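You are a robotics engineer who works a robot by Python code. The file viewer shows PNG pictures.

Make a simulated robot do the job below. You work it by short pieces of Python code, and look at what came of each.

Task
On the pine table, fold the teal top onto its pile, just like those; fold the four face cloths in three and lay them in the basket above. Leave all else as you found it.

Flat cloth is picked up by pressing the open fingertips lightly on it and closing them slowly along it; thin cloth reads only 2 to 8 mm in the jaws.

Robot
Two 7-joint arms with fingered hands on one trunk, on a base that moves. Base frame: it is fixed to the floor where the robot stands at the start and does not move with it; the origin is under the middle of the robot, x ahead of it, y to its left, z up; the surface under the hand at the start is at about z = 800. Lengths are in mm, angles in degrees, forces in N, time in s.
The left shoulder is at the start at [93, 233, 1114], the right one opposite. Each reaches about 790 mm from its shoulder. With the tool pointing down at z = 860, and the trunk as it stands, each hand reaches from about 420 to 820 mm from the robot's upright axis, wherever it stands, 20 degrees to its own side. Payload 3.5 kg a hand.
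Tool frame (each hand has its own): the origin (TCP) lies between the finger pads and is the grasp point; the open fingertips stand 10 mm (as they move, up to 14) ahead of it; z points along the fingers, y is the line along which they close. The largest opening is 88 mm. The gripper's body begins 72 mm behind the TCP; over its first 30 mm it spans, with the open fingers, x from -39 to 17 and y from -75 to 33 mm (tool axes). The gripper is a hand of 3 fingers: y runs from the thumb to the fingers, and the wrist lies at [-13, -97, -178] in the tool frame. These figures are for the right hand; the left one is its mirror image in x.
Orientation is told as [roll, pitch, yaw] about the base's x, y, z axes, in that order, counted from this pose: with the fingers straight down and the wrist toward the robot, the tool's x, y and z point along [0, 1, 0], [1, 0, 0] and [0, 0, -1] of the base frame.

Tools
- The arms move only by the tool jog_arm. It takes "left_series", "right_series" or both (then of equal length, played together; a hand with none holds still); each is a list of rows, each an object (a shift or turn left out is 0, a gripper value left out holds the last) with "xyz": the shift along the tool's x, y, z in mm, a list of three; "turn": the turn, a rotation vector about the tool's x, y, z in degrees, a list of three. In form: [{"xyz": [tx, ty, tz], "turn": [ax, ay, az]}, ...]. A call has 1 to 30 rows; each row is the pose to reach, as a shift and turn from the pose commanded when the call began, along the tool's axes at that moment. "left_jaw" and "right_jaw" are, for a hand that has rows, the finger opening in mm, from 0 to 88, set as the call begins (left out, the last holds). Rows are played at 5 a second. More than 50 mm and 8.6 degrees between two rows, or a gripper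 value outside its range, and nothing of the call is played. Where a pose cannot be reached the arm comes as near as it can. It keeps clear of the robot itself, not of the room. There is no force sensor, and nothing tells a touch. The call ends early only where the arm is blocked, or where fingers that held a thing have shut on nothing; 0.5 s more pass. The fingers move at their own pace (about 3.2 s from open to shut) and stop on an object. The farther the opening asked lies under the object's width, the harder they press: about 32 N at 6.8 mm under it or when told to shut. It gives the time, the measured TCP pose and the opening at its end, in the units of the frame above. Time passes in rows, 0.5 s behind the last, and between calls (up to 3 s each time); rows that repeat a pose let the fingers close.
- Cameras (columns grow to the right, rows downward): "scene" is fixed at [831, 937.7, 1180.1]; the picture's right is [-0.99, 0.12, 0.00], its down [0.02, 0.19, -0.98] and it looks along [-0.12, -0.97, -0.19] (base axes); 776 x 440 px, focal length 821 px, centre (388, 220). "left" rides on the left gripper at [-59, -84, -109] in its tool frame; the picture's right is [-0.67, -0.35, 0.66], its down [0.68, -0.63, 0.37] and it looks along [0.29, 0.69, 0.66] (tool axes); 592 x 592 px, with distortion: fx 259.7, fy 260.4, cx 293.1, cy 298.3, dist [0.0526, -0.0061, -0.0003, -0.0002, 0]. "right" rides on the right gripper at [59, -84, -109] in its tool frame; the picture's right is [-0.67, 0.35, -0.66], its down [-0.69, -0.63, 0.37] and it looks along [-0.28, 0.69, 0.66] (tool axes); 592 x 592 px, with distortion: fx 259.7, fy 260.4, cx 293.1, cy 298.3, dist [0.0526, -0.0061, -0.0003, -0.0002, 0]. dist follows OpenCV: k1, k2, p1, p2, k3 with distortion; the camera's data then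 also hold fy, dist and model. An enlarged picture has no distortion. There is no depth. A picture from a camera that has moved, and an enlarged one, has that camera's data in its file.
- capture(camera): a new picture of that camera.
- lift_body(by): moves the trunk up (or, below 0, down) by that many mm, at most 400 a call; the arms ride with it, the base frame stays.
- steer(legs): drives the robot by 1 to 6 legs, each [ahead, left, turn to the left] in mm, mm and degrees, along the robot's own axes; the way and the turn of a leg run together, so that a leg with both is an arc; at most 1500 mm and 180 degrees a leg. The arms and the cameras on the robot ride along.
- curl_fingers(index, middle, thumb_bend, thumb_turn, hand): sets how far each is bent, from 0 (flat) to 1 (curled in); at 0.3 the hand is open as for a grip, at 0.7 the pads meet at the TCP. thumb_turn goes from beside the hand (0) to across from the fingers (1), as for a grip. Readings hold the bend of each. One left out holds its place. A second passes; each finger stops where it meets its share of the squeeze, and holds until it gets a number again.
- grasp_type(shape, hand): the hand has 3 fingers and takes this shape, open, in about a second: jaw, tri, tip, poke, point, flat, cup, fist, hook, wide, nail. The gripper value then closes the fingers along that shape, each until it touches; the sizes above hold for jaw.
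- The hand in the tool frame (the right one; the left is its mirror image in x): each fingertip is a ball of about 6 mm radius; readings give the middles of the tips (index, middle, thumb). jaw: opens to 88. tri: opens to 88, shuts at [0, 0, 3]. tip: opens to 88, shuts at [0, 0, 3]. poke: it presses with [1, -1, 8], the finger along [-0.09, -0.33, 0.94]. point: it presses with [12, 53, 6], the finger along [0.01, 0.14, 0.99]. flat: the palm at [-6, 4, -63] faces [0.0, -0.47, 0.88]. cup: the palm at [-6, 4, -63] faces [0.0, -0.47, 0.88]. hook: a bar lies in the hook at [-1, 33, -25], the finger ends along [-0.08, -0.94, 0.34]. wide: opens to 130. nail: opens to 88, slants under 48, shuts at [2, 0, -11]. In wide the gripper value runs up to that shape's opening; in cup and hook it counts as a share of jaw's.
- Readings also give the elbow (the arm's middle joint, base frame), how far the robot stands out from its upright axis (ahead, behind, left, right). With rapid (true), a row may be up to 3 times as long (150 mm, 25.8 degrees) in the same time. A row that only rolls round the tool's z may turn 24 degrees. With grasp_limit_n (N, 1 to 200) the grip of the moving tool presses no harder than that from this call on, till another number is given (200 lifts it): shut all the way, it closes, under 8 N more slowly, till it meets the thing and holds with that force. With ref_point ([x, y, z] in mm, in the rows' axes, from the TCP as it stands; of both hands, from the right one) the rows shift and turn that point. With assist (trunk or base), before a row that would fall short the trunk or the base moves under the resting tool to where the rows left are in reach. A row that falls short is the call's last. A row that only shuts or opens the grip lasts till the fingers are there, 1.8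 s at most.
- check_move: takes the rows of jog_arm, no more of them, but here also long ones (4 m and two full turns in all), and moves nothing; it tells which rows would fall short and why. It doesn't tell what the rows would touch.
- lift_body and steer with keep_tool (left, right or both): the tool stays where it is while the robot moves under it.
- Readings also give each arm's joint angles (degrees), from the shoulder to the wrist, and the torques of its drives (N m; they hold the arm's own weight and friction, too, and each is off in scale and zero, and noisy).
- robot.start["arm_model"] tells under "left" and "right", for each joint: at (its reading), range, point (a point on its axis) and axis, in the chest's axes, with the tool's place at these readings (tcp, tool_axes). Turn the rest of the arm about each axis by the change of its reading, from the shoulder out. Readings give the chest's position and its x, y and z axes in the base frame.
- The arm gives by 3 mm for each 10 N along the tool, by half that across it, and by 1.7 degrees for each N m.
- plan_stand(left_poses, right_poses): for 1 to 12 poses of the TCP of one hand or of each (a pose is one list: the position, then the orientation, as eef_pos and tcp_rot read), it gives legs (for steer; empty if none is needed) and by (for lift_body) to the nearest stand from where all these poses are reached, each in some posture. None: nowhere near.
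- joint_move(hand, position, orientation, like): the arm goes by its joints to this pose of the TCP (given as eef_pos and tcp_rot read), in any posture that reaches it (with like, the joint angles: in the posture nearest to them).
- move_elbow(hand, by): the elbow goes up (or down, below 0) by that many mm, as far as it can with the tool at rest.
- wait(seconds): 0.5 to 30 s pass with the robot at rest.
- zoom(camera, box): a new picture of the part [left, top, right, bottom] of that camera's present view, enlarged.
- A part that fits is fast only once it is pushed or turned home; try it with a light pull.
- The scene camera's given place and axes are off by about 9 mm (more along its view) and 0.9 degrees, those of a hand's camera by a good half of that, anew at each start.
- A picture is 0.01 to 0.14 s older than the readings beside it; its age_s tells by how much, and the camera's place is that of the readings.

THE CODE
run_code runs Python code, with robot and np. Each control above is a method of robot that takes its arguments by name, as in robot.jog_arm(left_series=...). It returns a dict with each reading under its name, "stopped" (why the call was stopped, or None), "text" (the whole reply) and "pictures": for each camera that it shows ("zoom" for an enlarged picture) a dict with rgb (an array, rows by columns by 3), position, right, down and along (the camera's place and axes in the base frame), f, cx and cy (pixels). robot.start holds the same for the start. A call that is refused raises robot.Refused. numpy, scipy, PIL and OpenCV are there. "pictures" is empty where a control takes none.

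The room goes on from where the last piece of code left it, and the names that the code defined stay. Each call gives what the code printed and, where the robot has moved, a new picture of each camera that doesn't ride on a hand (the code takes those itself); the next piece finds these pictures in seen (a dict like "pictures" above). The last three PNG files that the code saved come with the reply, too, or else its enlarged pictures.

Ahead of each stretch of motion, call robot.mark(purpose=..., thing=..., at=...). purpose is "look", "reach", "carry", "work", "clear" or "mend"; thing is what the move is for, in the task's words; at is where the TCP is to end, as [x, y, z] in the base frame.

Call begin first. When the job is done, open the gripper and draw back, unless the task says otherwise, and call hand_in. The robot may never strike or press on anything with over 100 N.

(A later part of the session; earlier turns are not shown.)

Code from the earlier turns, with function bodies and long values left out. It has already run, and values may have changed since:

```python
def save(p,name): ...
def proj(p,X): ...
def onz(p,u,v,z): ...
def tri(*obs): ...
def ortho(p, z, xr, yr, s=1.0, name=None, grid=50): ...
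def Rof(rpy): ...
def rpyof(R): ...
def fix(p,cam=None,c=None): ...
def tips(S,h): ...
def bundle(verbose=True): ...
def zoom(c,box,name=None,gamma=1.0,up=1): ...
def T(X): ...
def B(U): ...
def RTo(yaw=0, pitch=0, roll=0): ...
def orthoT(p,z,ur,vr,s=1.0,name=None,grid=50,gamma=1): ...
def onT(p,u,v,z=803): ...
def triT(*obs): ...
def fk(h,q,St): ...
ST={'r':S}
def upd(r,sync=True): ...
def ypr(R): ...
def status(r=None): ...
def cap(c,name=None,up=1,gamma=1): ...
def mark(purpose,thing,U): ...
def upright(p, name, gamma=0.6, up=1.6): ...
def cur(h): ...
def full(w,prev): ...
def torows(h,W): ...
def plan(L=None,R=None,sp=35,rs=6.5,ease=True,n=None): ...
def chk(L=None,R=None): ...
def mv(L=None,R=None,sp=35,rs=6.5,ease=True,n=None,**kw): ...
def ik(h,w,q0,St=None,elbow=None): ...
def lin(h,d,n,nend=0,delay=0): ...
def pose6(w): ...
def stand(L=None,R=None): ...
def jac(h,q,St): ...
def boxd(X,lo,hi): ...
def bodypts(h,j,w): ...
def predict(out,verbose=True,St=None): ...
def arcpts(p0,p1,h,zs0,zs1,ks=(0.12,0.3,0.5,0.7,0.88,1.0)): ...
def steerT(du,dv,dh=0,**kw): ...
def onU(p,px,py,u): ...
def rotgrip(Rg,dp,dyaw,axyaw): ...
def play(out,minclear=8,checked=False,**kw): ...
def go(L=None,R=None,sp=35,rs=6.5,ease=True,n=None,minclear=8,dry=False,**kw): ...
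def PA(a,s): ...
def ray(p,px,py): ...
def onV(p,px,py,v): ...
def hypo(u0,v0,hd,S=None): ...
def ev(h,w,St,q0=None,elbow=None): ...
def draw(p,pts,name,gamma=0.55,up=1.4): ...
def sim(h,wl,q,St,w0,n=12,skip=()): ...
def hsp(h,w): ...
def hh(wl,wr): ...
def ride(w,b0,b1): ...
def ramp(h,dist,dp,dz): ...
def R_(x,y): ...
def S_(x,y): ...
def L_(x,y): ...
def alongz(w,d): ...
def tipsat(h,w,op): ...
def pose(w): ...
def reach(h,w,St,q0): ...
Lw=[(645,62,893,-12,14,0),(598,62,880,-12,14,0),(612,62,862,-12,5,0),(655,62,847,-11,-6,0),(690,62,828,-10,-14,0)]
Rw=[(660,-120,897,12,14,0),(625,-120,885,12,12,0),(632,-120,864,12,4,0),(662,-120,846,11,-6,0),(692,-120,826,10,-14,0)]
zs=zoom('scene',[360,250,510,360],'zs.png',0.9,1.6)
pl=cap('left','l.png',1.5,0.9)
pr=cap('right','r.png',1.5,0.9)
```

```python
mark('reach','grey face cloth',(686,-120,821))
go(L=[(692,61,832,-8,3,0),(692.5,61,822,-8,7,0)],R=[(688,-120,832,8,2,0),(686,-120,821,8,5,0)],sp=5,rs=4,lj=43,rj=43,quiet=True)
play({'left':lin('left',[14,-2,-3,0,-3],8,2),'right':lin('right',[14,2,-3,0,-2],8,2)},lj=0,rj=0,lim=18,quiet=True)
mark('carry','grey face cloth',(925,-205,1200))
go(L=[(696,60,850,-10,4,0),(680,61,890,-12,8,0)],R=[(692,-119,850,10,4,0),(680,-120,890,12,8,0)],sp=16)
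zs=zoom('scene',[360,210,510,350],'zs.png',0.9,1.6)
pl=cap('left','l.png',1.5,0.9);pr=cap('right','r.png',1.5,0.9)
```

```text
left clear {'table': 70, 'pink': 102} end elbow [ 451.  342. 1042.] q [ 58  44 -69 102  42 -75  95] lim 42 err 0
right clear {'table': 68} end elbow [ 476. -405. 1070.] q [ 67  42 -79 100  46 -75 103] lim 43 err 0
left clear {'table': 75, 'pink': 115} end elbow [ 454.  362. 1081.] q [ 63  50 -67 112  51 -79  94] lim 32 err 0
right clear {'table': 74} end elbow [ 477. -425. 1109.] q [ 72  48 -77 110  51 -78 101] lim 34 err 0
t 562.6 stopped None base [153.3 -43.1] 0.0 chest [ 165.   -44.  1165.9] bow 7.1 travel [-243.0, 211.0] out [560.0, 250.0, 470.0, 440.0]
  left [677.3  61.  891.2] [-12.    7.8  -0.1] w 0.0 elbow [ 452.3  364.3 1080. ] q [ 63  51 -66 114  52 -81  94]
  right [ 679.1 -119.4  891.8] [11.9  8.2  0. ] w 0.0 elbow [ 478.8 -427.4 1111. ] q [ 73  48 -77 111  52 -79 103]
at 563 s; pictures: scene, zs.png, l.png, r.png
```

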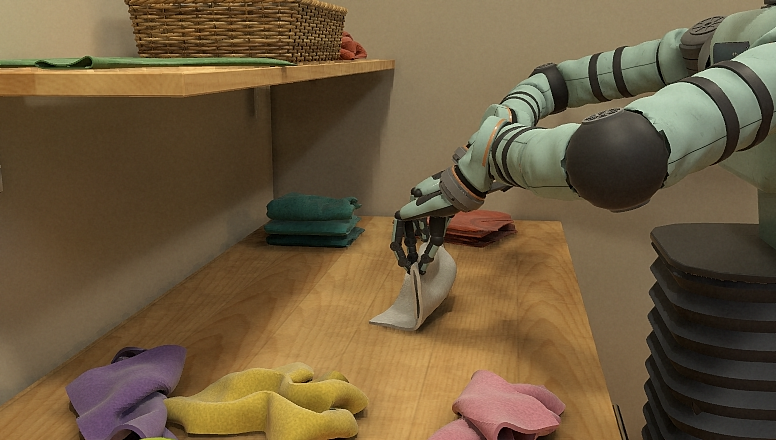

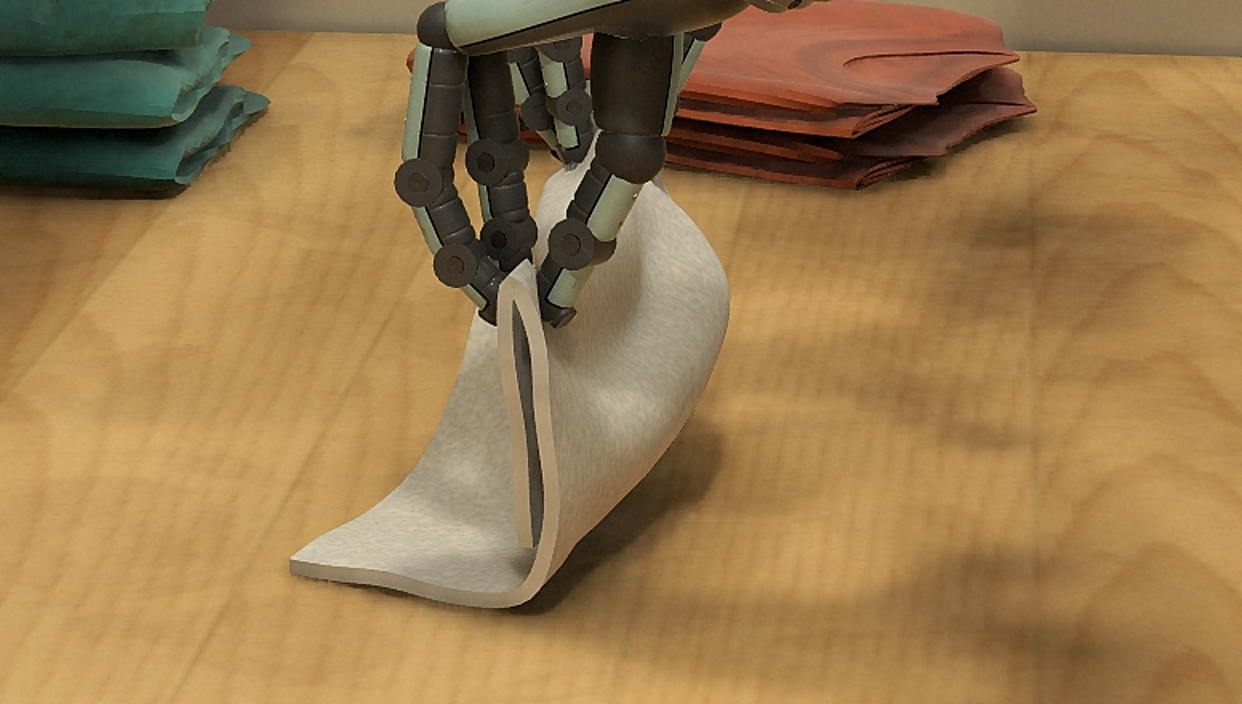

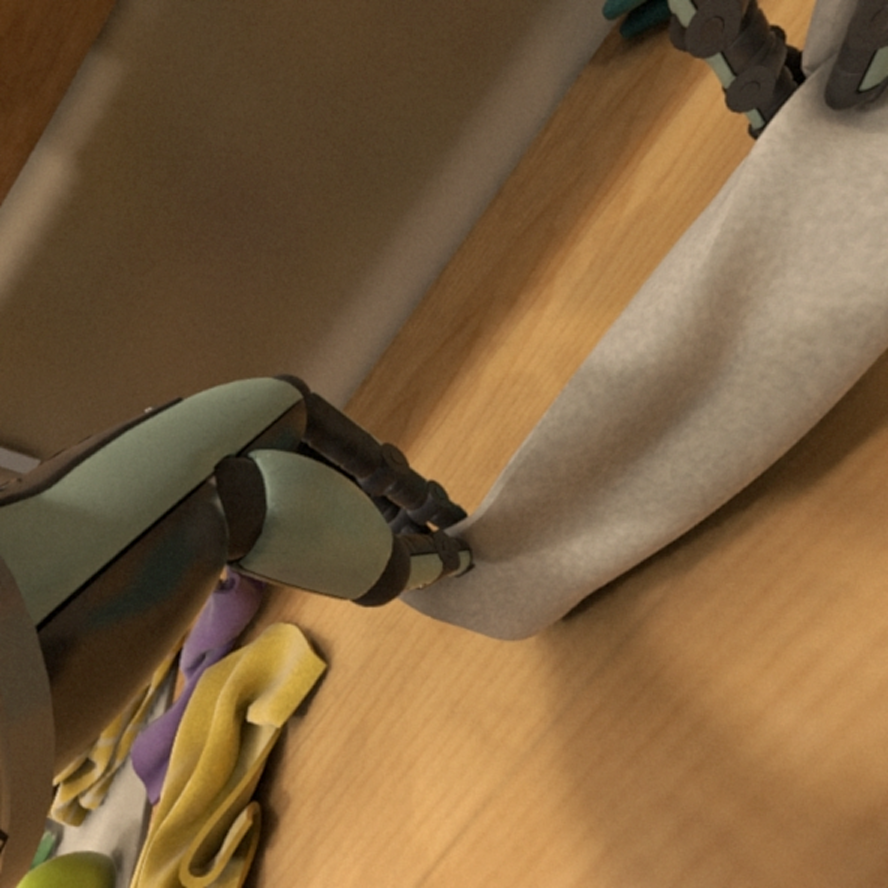

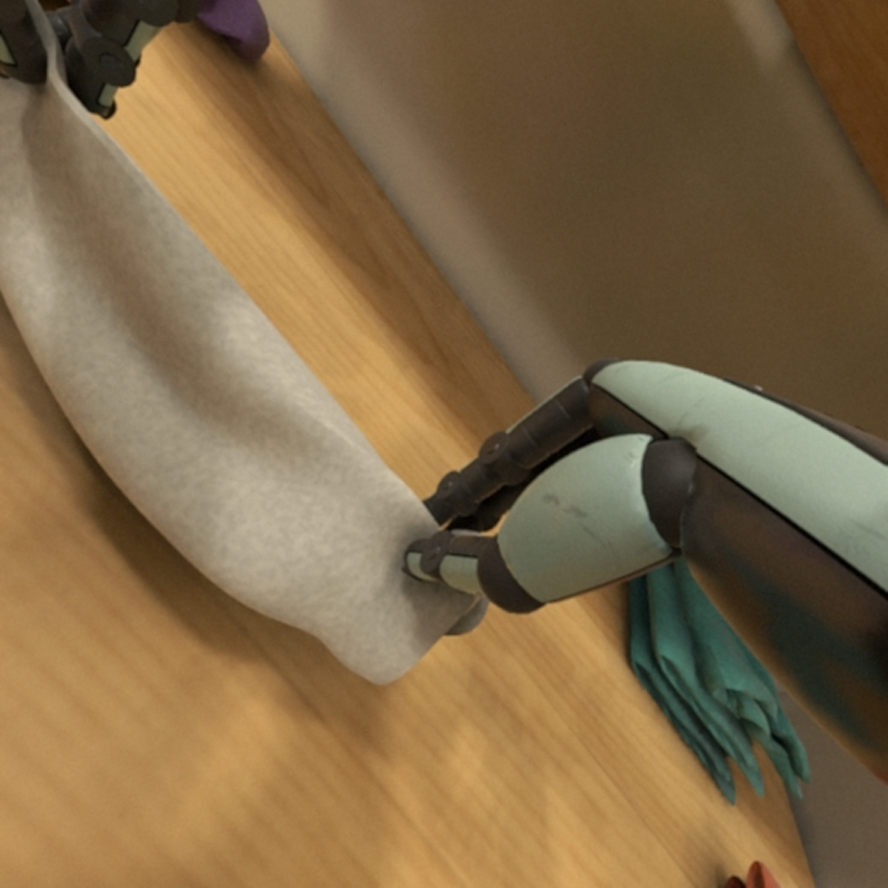

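```python
print(np.round(ST['r']['right_fingertips'],1),ST['r']['right_gripper_width'] if 'right_gripper_width' in ST['r'] else [k for k in ST['r']])
z3=zoom('scene',[400,228,480,300],'z3.png',1.0,1.5)
z4=zoom('left',[470,0,591,121],'z4.png',0.9,1.5)
z5=zoom('right',[220,320,370,470],'z5.png',0.9,1.5)
```

```text
[[  6.6   0.2   2.7]
 [ -8.5   0.7   4.8]
 [  3.  -15.9   3. ]] ['stopped', 'text', 'clock', 'left_eef_pos', 'left_tcp_rot', 'left_grip_width', 'left_shape', 'left_bend', 'left_fingertips', 'left_joint angles', 'left_joint torques', 'left_elbow', 'right_eef_pos', 'right_tcp_rot', 'right_grip_width', 'right_shape', 'right_bend', 'right_fingertips', 'right_joint angles', 'right_joint torques', 'right_elbow', "left joints allow a turn about the tool's z of", "right joints allow a turn about the tool's z of", 'trunk travel left (down, up)', 'robot x, y, heading', 'stands out', 'chest position', 'chest axes', 'pictures']
at 563 s; pictures: z3.png, z4.png, z5.png
```

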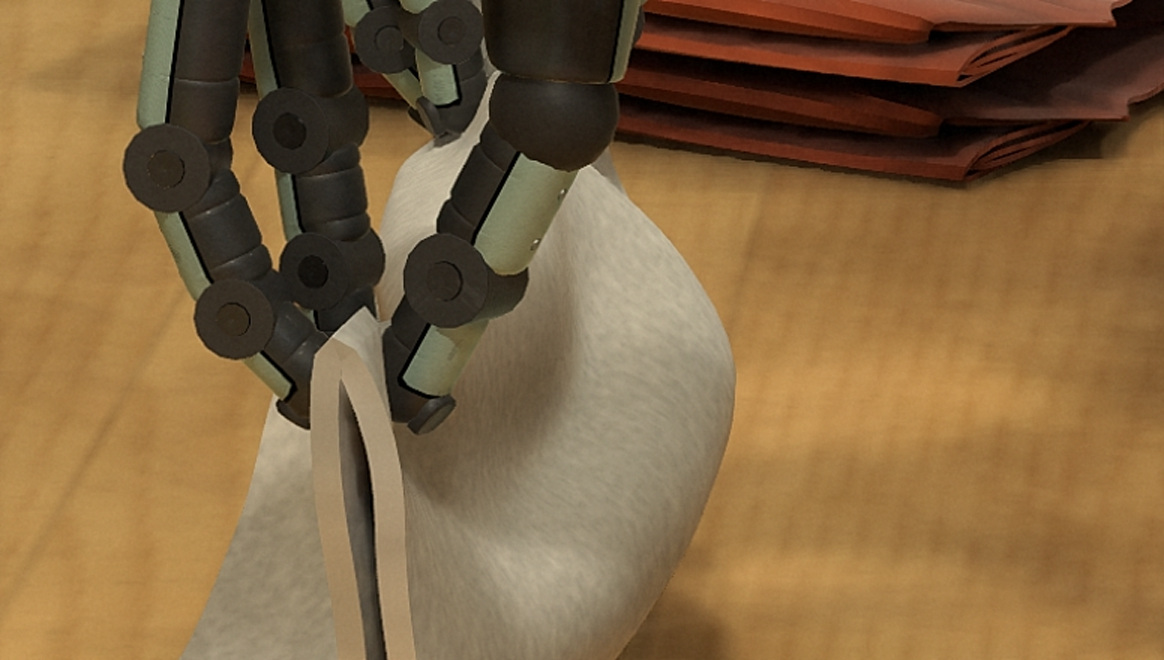

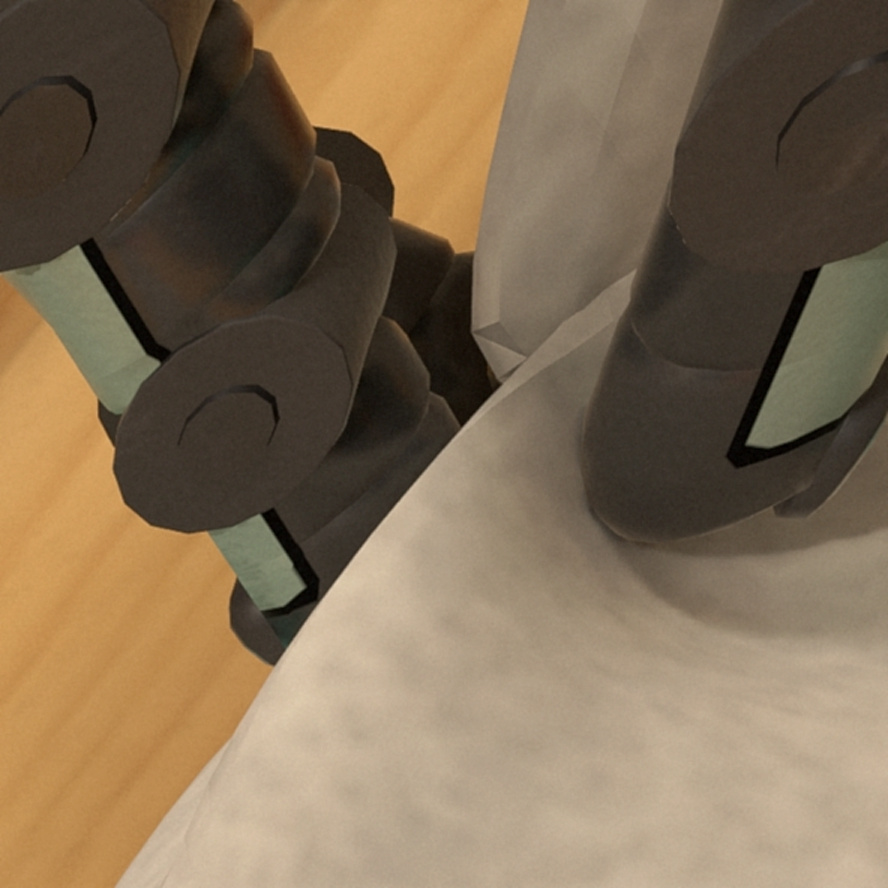

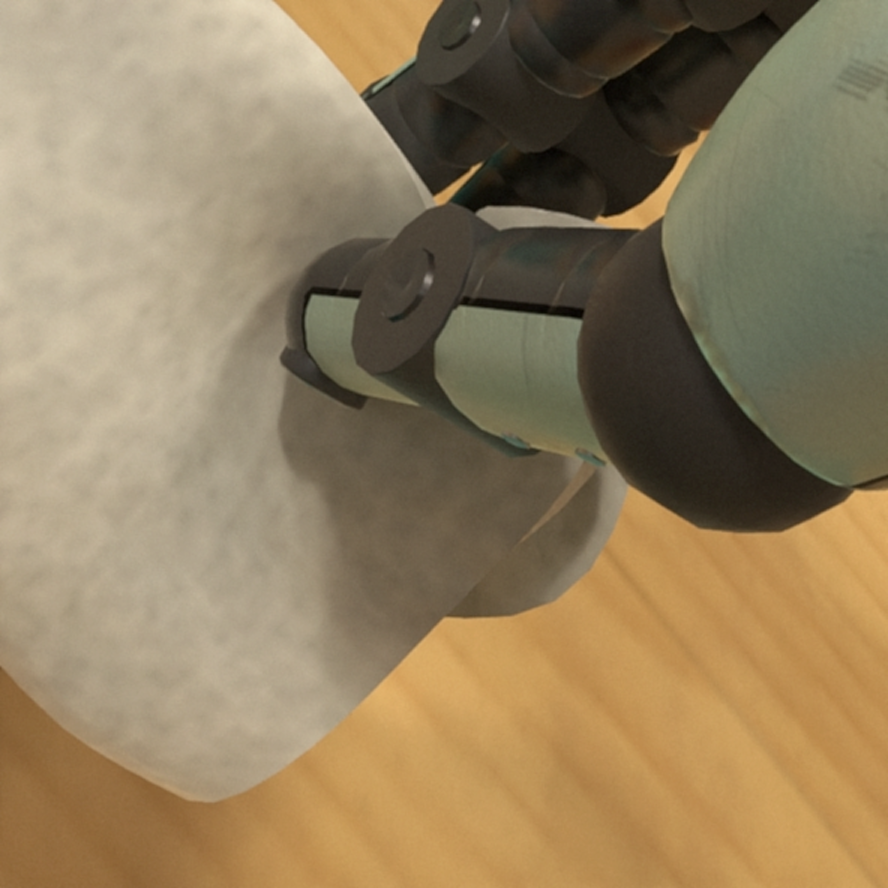

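```python
mark('mend','grey face cloth',(590,-120,830))
Lw=[(640,61,872,-13,16,0),(600,61,848,-13,24,0),(580,61,832,-13,28,0)]
Rw=[(640,-120,868,13,16,0),(602,-120,846,13,24,0),(584,-120,830,13,28,0)]
go(L=Lw,R=Rw,sp=18,quiet=True)
play({'right':lin('right',[0,0,3],5)},rj=36,quiet=True)
go(R=[(590,-128,865,18,20,0),(610,-150,900,30,10,0)],sp=20,rj=45)
zs=zoom('scene',[365,235,525,355],'zs.png',0.9,1.6)
pl=cap('left','l.png',1.5,0.9);pr=cap('right','r.png',1.5,0.9)
```

```text
left clear {'table': 66, 'pink': 86} end elbow [370. 390. 993.] q [ 39  50 -74 127   1 -84 111] lim 16 err 0
right clear {'table': 64} end elbow [ 417. -448. 1014.] q [ 51  46 -85 125   7 -92 123] lim 19 err 0
right clear {'rail': 83, 'table': 88} end elbow [ 439. -487. 1152.] q [ 74  64 -86 127  41 -59  92] lim 14 err 0
t 568.1 stopped None base [153.3 -43.1] 0.0 chest [ 164.   -44.1 1166.8] bow 7.0 travel [-243.0, 211.0] out [510.0, 250.0, 500.0, 510.0]
  left [577.3  60.9 833.7] [-13.   27.7   0.2] w 0.0 elbow [370.5 390.8 996. ] q [ 39  51 -75 128   2 -85 112]
  right [ 609.5 -149.1  901.1] [30.  10.1  0.1] w 42.9 elbow [ 439.5 -488.9 1153. ] q [ 75  64 -86 128  41 -60  92]
at 568 s; pictures: scene, zs.png, l.png, r.png
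```

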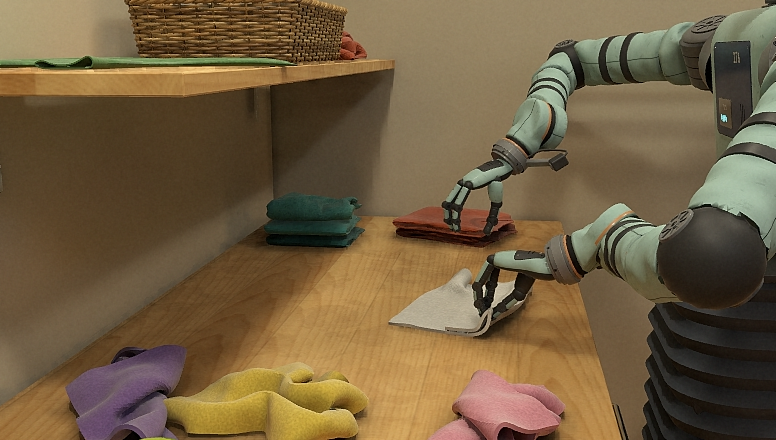

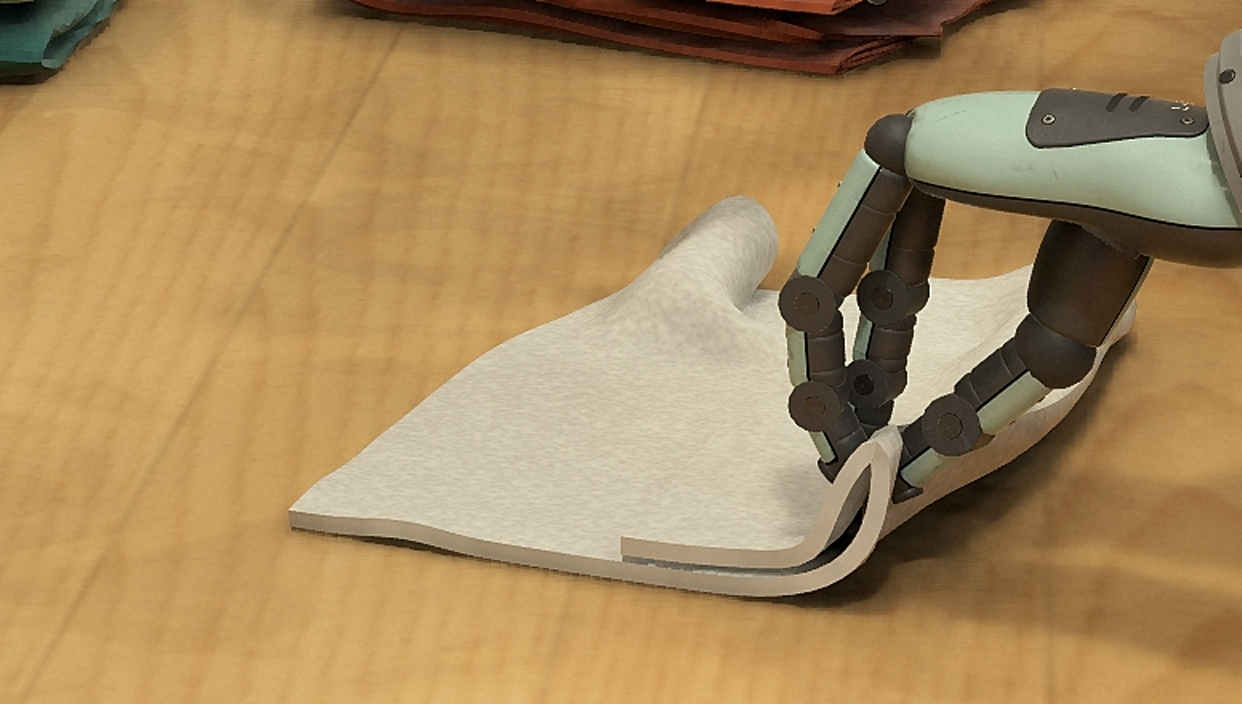

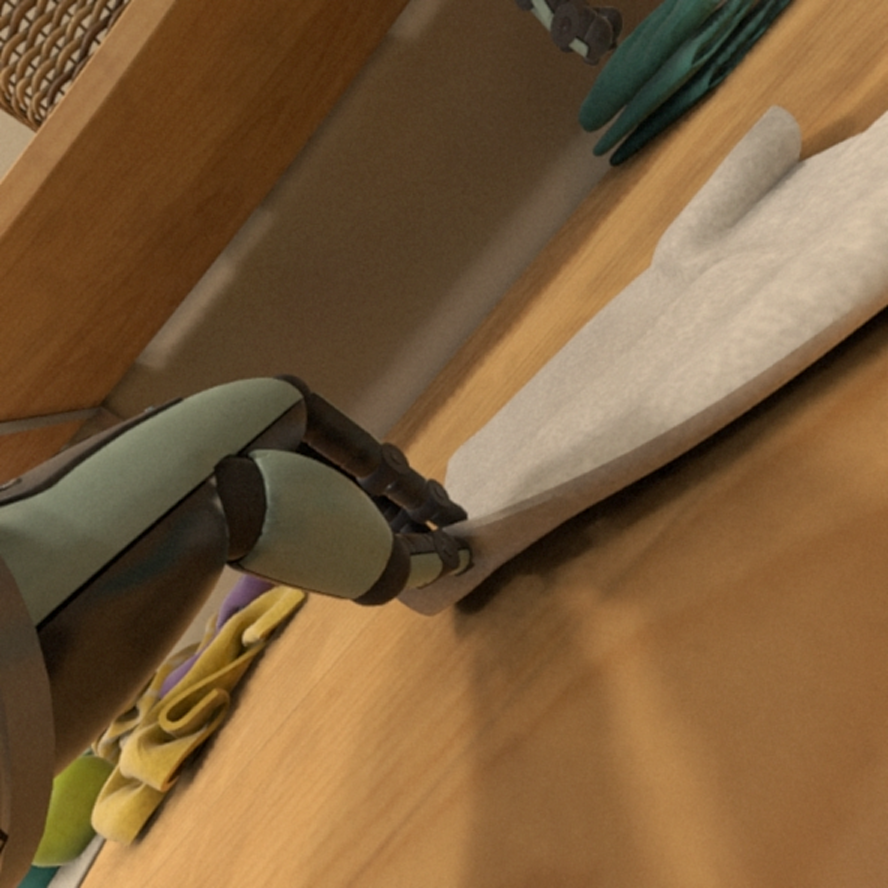

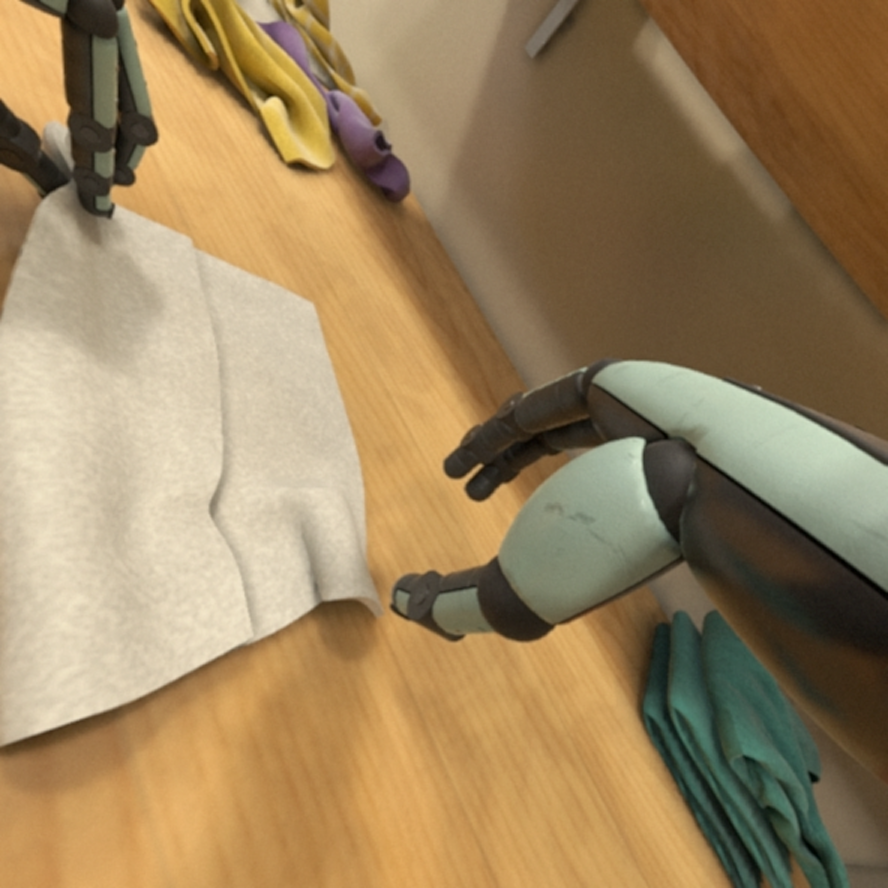

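```python
orthoT(pr,810,(490,760),(-190,120),3,'o2.png',gamma=1.3)
orthoT(pl,810,(490,760),(-190,120),3,'o1.png',gamma=1.3)
print('flapR',onT(pr,252/1.5,641/1.5,809),'creaseR',onV(zs,1136/1.6,315/1.6,-152),onV(zs,1030/1.6,268/1.6,-152),'C',onT(pr,379/1.5,612/1.5,803),'B',onT(zs,290/1.6,512/1.6,804),'A',onT(zs,621/1.6,540/1.6,810))
z5=zoom('right',[0,250,290,540],'z5.png',1.2,1.5)
```

```text
flapR [ 575.8 -154.2  809. ] creaseR [ 508.8 -152.   803.6] [ 537.9 -152.   815.7] C [ 645.  -176.6  803. ] B [712.7  49.2 804. ] A [631.5  74.5 810. ]
at 568 s; pictures: o2.png, o1.png, z5.png
```

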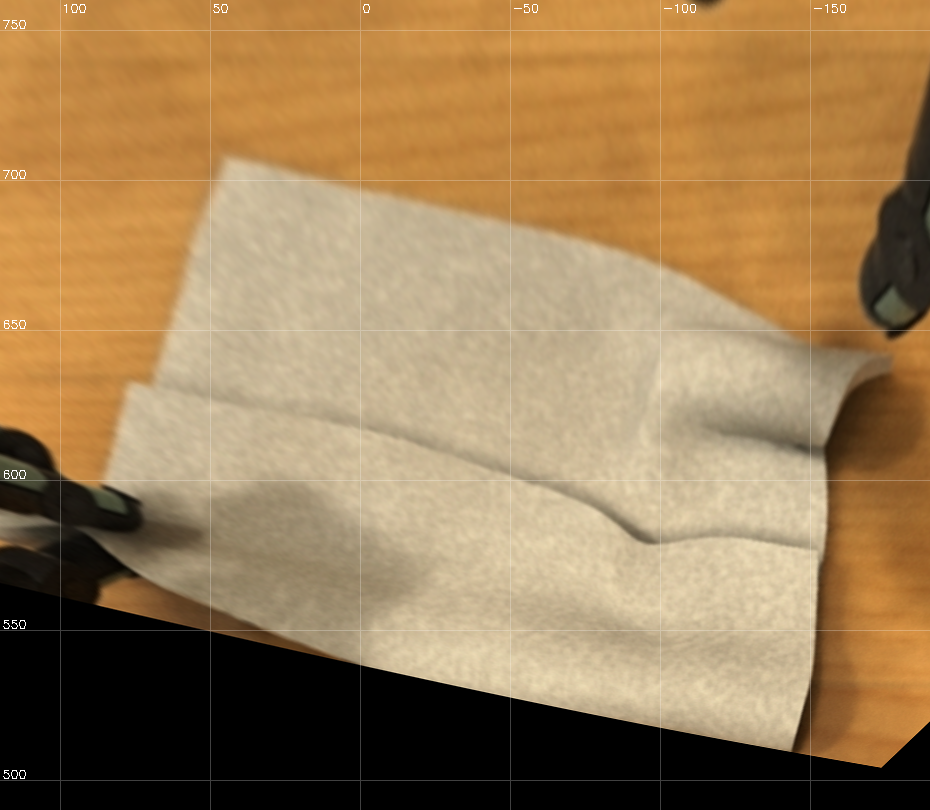

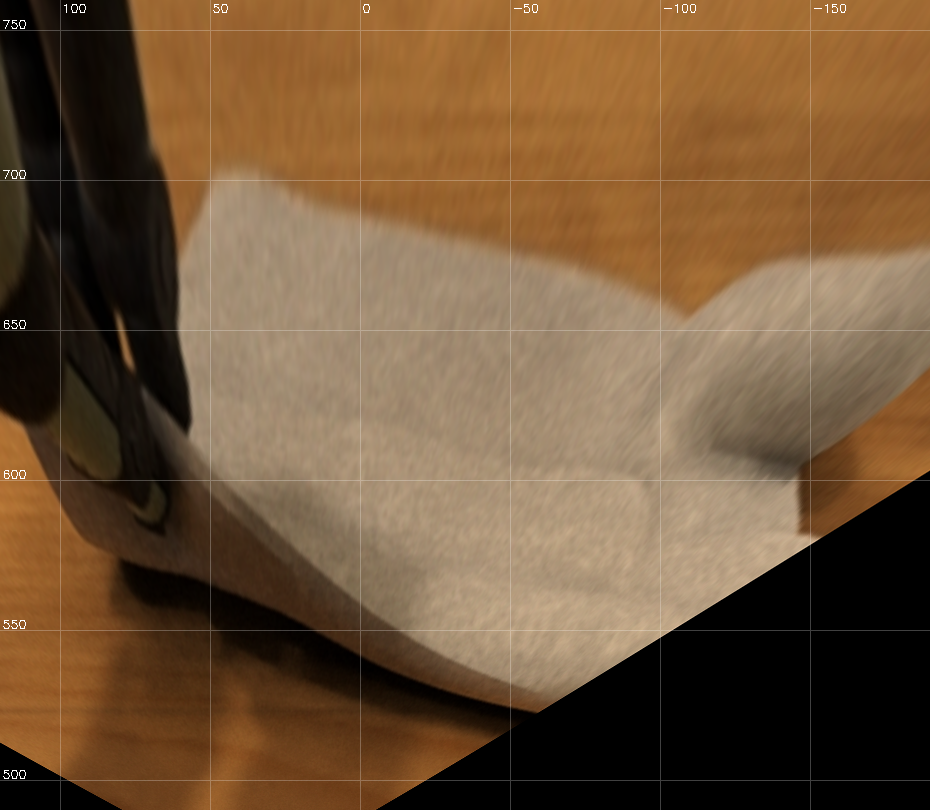

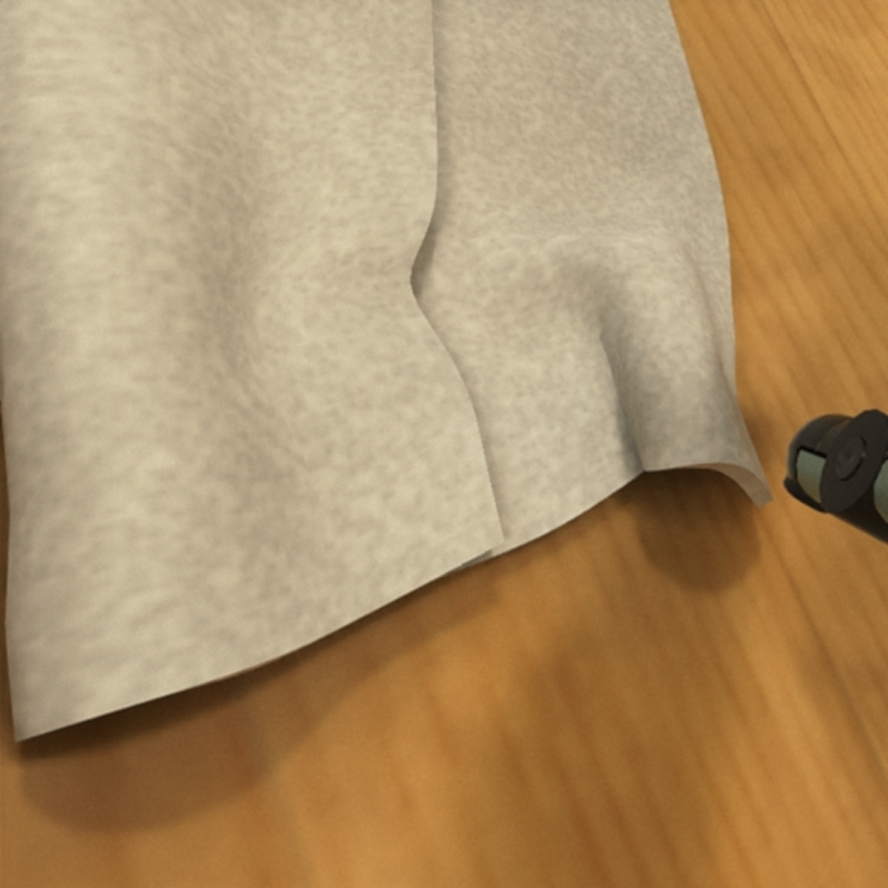

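```python
mark('reach','grey face cloth',(541,-117,813))
go(R=[(540,-130,870,14,10,0),(499,-118,835,4,10,0),(499,-117,817.5,4,10,0),(520,-117,815,4,10,0),(541,-117,812.3,4,10,0)],sp=[25,22,8,10,10],rj=40,quiet=True)
zs=zoom('scene',[420,245,560,345],'zs.png',0.9,1.5)
pl=cap('left','l.png',1.5,0.9);pr=cap('right','r.png',1.5,0.9)
print(np.round([T(t) for t in tips(ST['r'],'right')]))
```

```text
right clear {'rail': 86, 'table': 62} end elbow [ 449. -417. 1031.] q [  59   41  -89  127   39 -109  136] lim 6 err 0
[[ 565. -108.  817.]
 [ 566. -123.  817.]
 [ 513. -117.  808.]]
at 572 s; pictures: scene, zs.png, l.png, r.png
```

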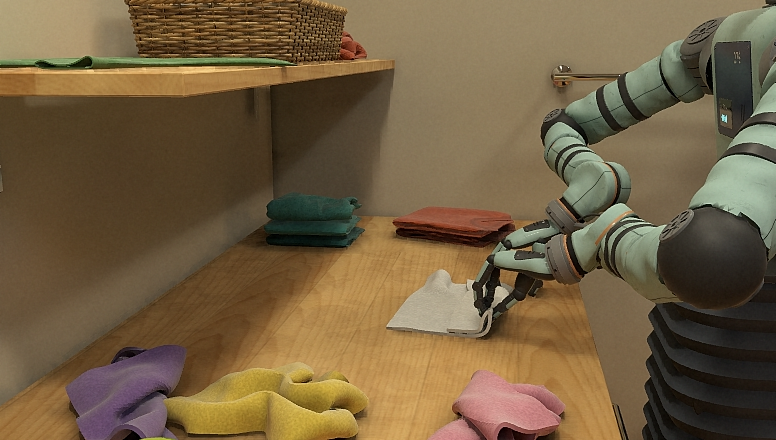

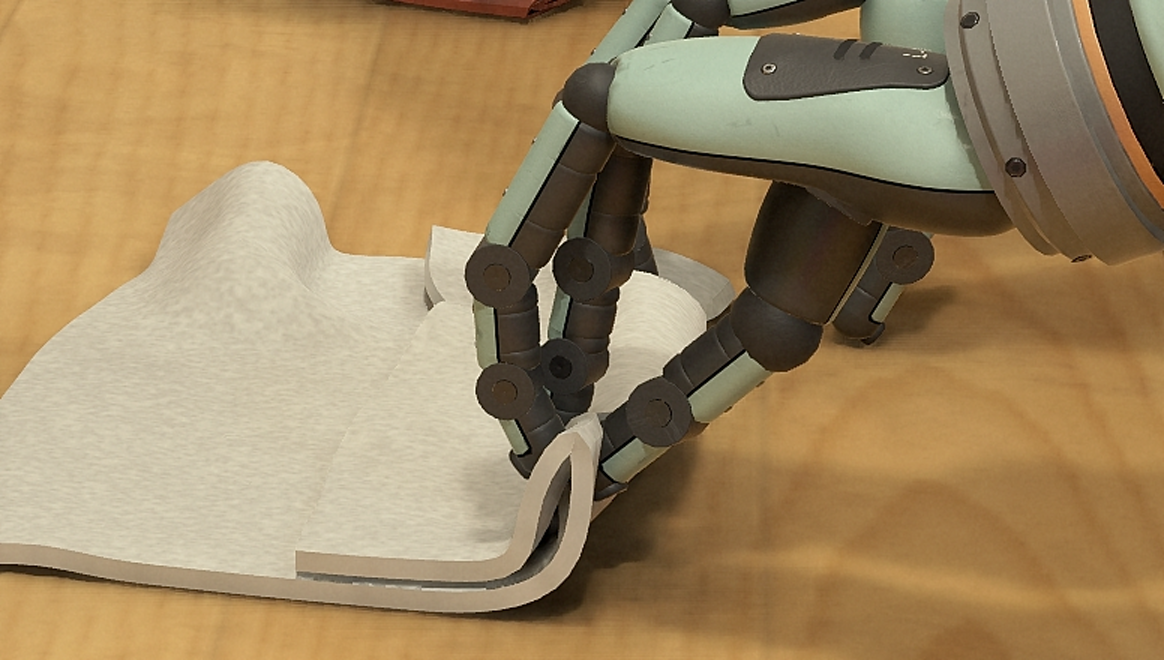

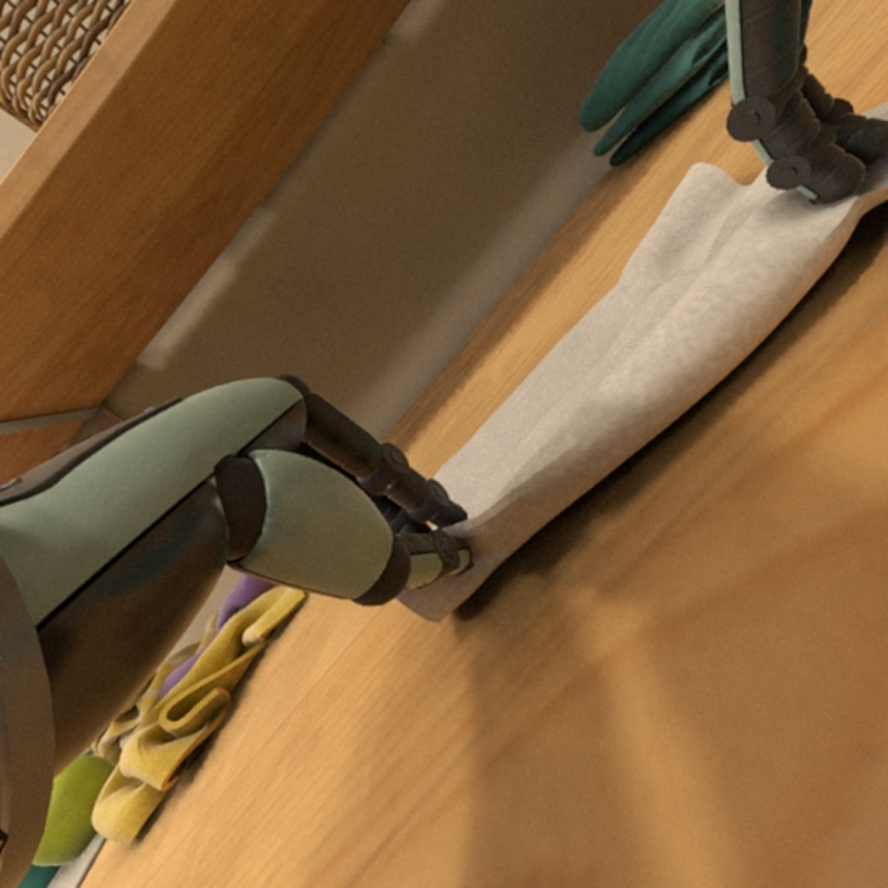

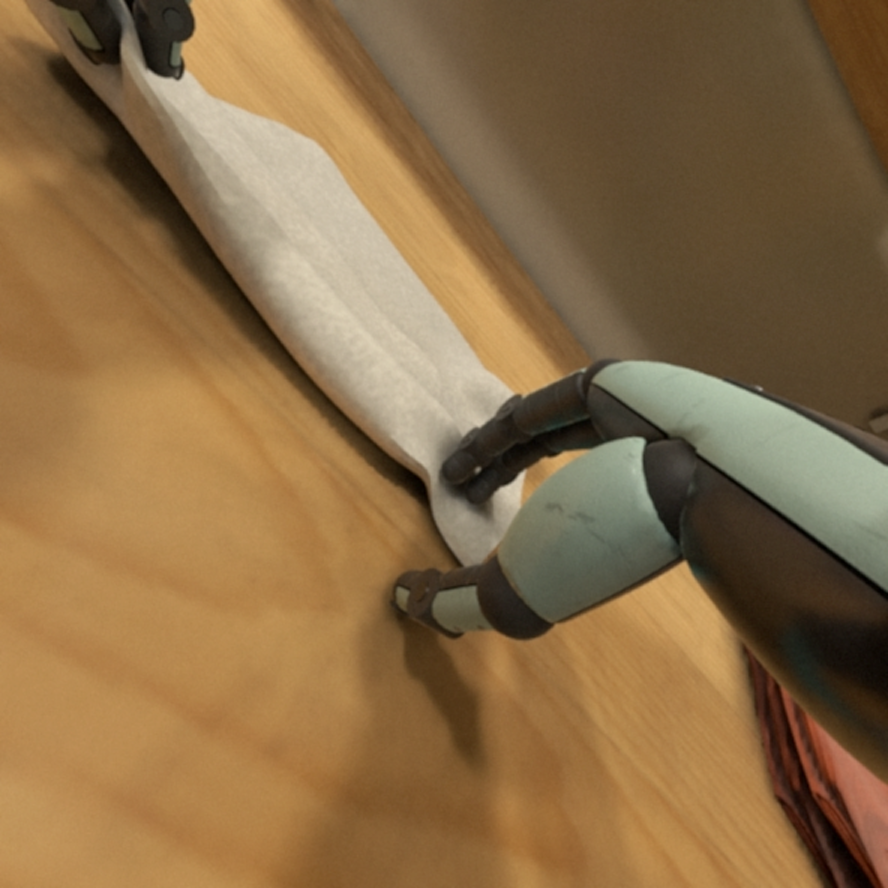

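```python
print(onV(zs,433/1.5,227/1.5,-152),onV(zs,735/1.5,290/1.5,-152),onV(zs,425/1.5,290/1.5,-120),onV(zs,440/1.5,303/1.5,-100))
for px in ((425,478),(330,400),(460,560),(432,520)): print(onT(pr,px[0]/1.5,px[1]/1.5,805))
print(triT((zs,433/1.5,227/1.5),(pr,522/1.5,475/1.5)))
```

```text
[ 613.7 -152.   814.5] [ 539.9 -152.   801.8] [ 613.7 -120.   807.7] [ 609.1 -100.   810.6]
[ 561.4 -104.   805. ]
[552.4 -54.9 805. ]
[ 541.7 -134.3  805. ]
[ 546.2 -115.4  805. ]
(array([ 613.3, -149.7,  814.5]), [0.6, 0.6])
at 572 s; pictures: none, as the robot has not moved
```

```python
go(R=[(543,-122,829,4,12,0),(553,-128,828,6,14,0),(553,-128,811.5,6,14,0)],sp=7,rj=27,quiet=True)
play({'right':lin('right',[9,1,-2,0,14],5,3)},rj=0,lim=18,quiet=True)
mark('carry','grey face cloth',(925,-205,1200))
go(L=[(590,61,860,-13,24,0),(615,61,900,-13,18,0)],R=[(578,-127,850,10,24,0),(615,-127,900,13,18,0)],sp=16)
zs=zoom('scene',[370,200,540,350],'zs.png',0.9,1.6)
pl=cap('left','l.png',1.5,0.9);pr=cap('right','r.png',1.5,0.9)
```

```text
right clear {'table': 63} end elbow [ 446. -429. 1041.] q [  60   44  -92  126   31 -103  135] lim 14 err 0
left clear {'table': 75, 'pink': 90} end elbow [ 416.  388. 1049.] q [ 53  53 -65 130  35 -89 104] lim 13 err 0
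right clear {'table': 55} end elbow [ 467. -445. 1129.] q [ 75  53 -90 128  36 -88 124] lim 14 err 0
t 577.6 stopped None base [153.3 -43.1] 0.0 chest [ 164.5  -43.9 1166.6] bow 7.0 travel [-243.0, 211.0] out [490.0, 250.0, 500.0, 470.0]
  left [612.5  61.4 902.1] [-13.3  18.   -0.1] w 0.0 elbow [ 415.4  389.5 1050. ] q [ 52  54 -65 132  35 -90 104]
  right [ 614.4 -125.6  901.9] [12.8 18.2  0.3] w 0.0 elbow [ 470.2 -445.3 1129. ] q [ 76  53 -90 130  37 -90 126]
at 578 s; pictures: scene, zs.png, l.png, r.png
```

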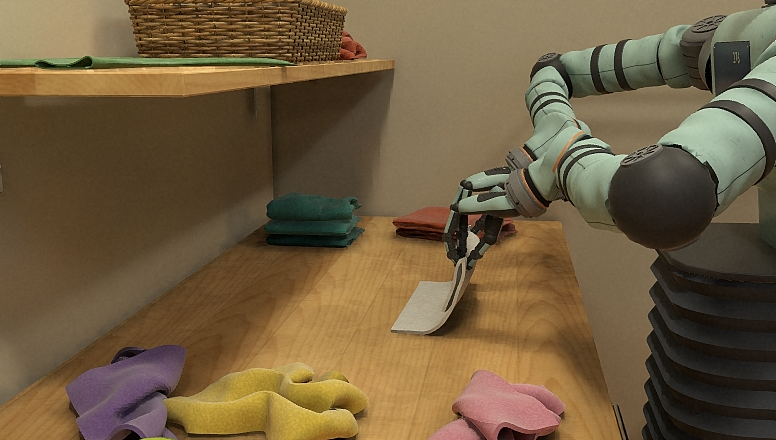

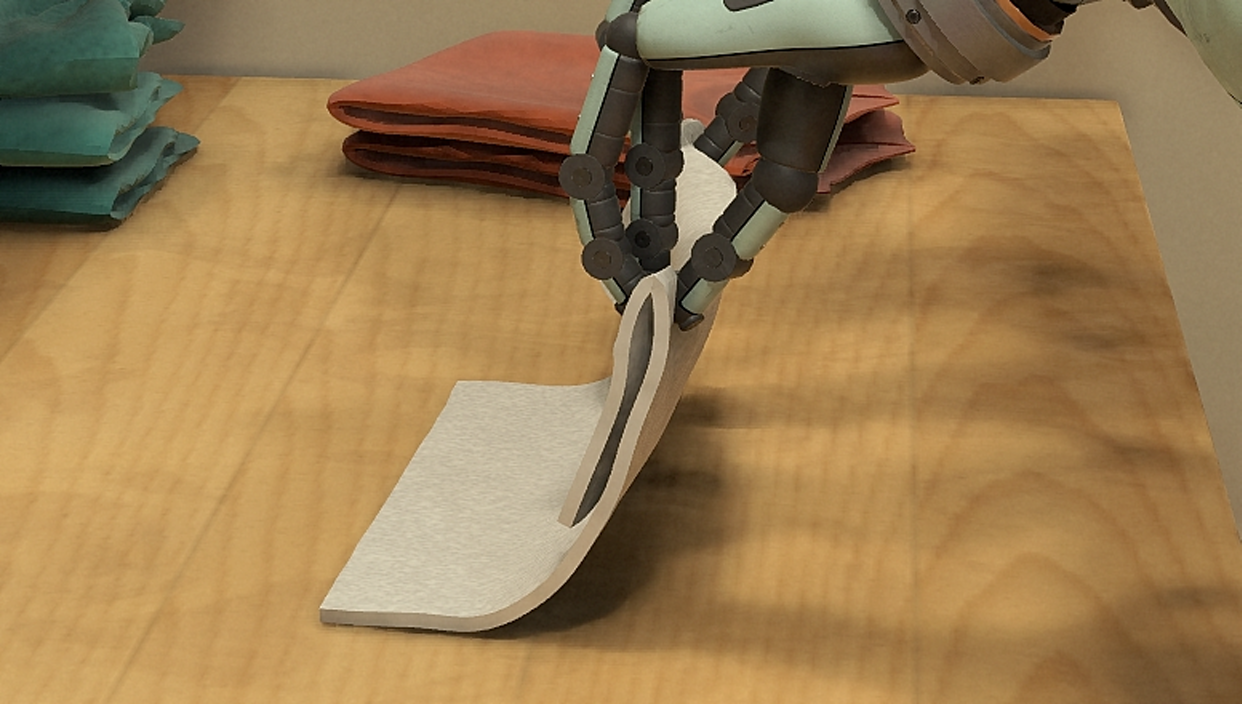

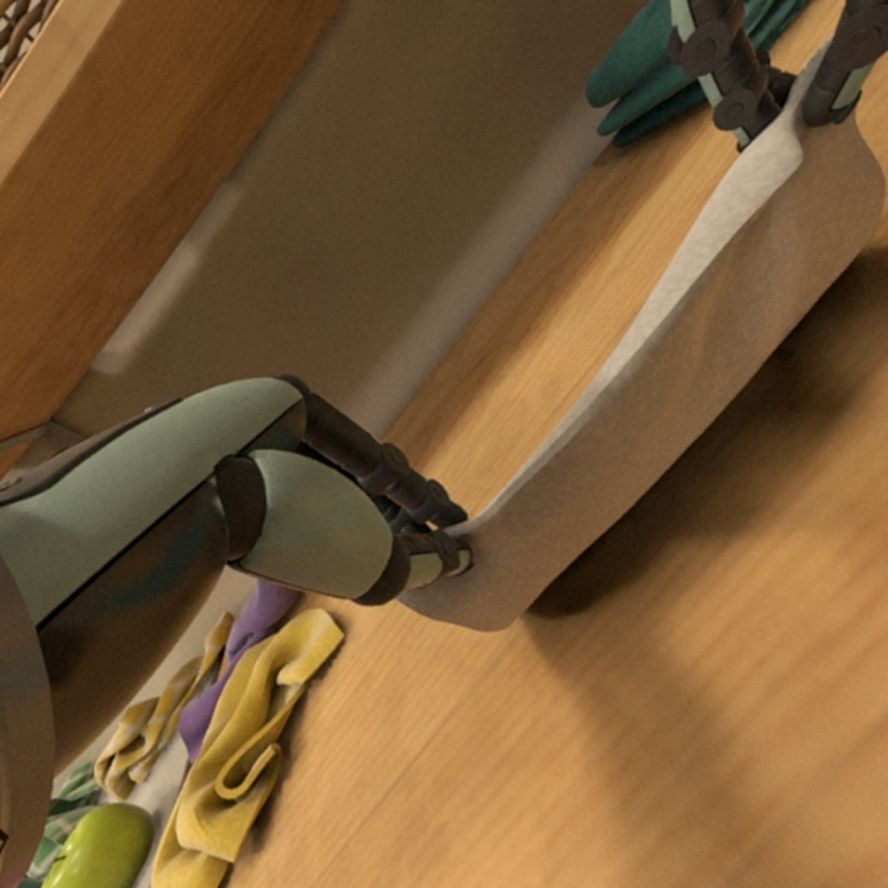

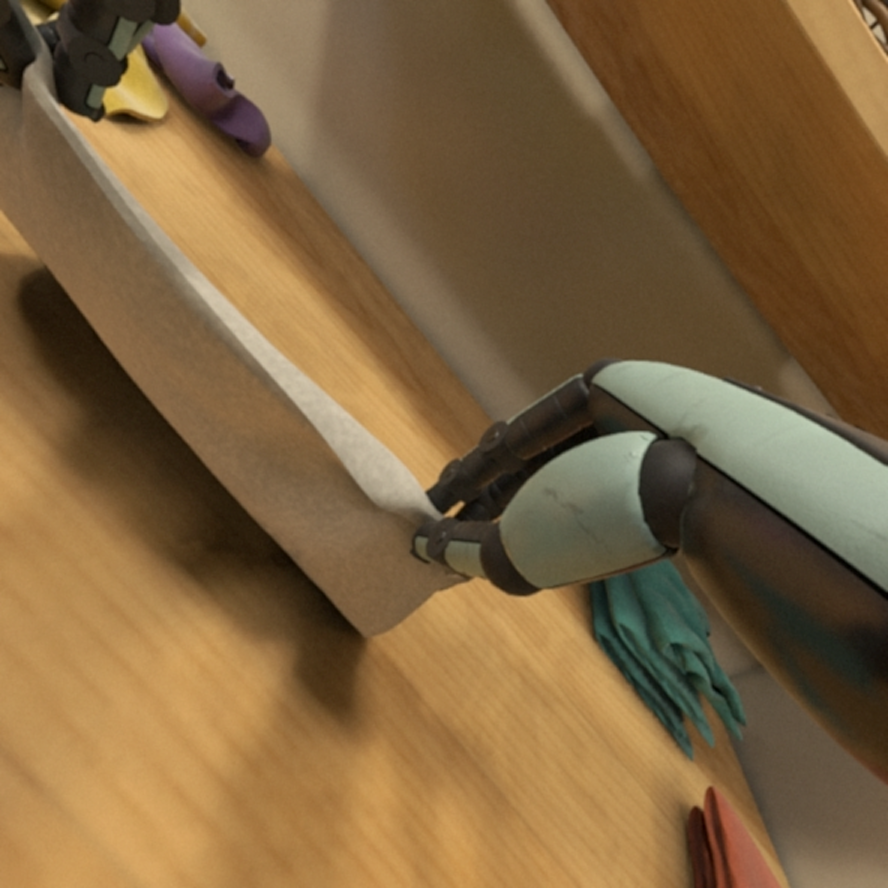

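```python
Lw=[(665,61,990,-13,22,0),(715,61,1150,-13,32,0),(745,61,1300,-12,45,0),(770,61,1425,-12,55,0)]
Rw=[(665,-127,990,13,22,0),(715,-127,1150,13,32,0),(745,-127,1300,12,45,0),(770,-127,1425,12,55,0)]
out=go(L=Lw,R=Rw,dry=True)
print([hh(a,b) for a,b in zip(Lw,Rw)])
Sh=hypo(172,-105,0,ST['r'])
for h,W,sg,v in (('left',Lw,-1,-23),('right',Rw,1,-211)):
    q,w=sim(h,W,ST['r'][h+'_joint angles'],ST['r'],cur(h))
    w=w+[19,-62,0,0,0,0]
    for p in ((860,v,1435,12*sg,58,0),(930,v,1405,12*sg,58,0),(945,v,1335,12*sg,52,0),(905,v,1297,12*sg,40,0),(868,v,1262,12*sg,25,0),(895,v,1240,12*sg,18,0),(925,v,1200,12*sg,14,0)):
        q,w=sim(h,[p],q,Sh,w)
```

```text
left clear {'shelf': 100, 'bfront': 99, 'bleft': 99} end elbow [ 480.  322. 1273.] q [102  53 -41  93  58 -76  73] lim 14 err 0
right clear {'shelf': 100, 'bfront': 99} end elbow [ 446. -412. 1337.] q [119  60 -68  92  59 -65  85] lim 15 err 0
[(86, 17, 17, 'shelf', 166), (91, 17, 17, 'shelf', 89), (89, 17, 17, 'shelf', 151), (90, 17, 17, 'shelf', 259)]
left [ 770.   61. 1425.  -12.   55.    0.] {} elbow [ 480.  322. 1273.] q [102  53 -41  93  58 -76  73] lim 14 err 0
left [ 860.  -23. 1435.  -12.   58.    0.] {} elbow [ 518.  210. 1276.] q [106  43 -44  73  48 -61  64] lim 52 err 0
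left [ 930.  -23. 1405.  -12.   58.    0.] {} elbow [ 528.  169. 1272.] q [107  36 -48  51  44 -43  53] lim 49 err 0
left [ 945.  -23. 1335.  -12.   52.    0.] {'bfront': 70, 'bleft': 79} elbow [ 534.  173. 1246.] q [102  35 -49  53  45 -44  54] lim 49 err 0
left [ 905.  -23. 1297.  -12.   40.    0.] {'bfront': 70, 'bleft': 76} elbow [ 530.  198. 1241.] q [100  39 -49  65  58 -62  57] lim 51 err 0
left [ 868.  -23. 1262.  -12.   25.    0.] {'bfront': 59, 'bleft': 74} elbow [ 529.  200. 1248.] q [101  40 -49  67  75 -79  59] lim 62 err 0
left [ 895.  -23. 1240.  -12.   18.    0.] {'bfront': 42, 'bleft': 58} elbow [ 534.  157. 1254.] q [104  33 -49  49  80 -79  48] lim 46 err 0
left [ 925.  -23. 1200.  -12.   14.    0.] {'bfront': 13, 'bleft': 26} elbow [ 534.  100. 1258.] q [108  22 -49  24  81 -71  32] lim 21 err 0
right [ 770. -127. 1425.   12.   55.    0.] {} elbow [ 446. -412. 1337.] q [119  60 -68  92  59 -65  85] lim 15 err 0
right [ 860. -211. 1435.   12.   58.    0.] {} elbow [ 484. -452. 1326.] q [116  54 -69  74  53 -49  74] lim 51 err 0
right [ 930. -211. 1405.   12.   58.    0.] {} elbow [ 509. -406. 1308.] q [114  44 -71  54  51 -35  64] lim 51 err 0
right [ 945. -211. 1335.   12.   52.    0.] {'bfront': 70, 'bright': 78} elbow [ 518. -409. 1285.] q [110  43 -73  55  52 -35  64] lim 51 err 0
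right [ 905. -211. 1297.   12.   40.    0.] {'bfront': 70, 'bright': 74} elbow [ 506. -434. 1294.] q [111  49 -75  67  68 -49  64] lim 54 err 0
right [ 868. -211. 1262.   12.   25.    0.] {'bfront': 59, 'bright': 71} elbow [ 501. -437. 1304.] q [113  50 -76  69  87 -63  60] lim 57 err 0
right [ 895. -211. 1240.   12.   18.    0.] {'bfront': 42, 'bright': 55} elbow [ 518. -394. 1293.] q [112  41 -75  51  97 -66  47] lim 49 err 0
right [ 925. -211. 1200.   12.   14.    0.] {'bfront': 13, 'bright': 23} elbow [ 531. -339. 1270.] q [110  29 -72  29 101 -65  32] lim 27 err 0
at 578 s; pictures: scene
```

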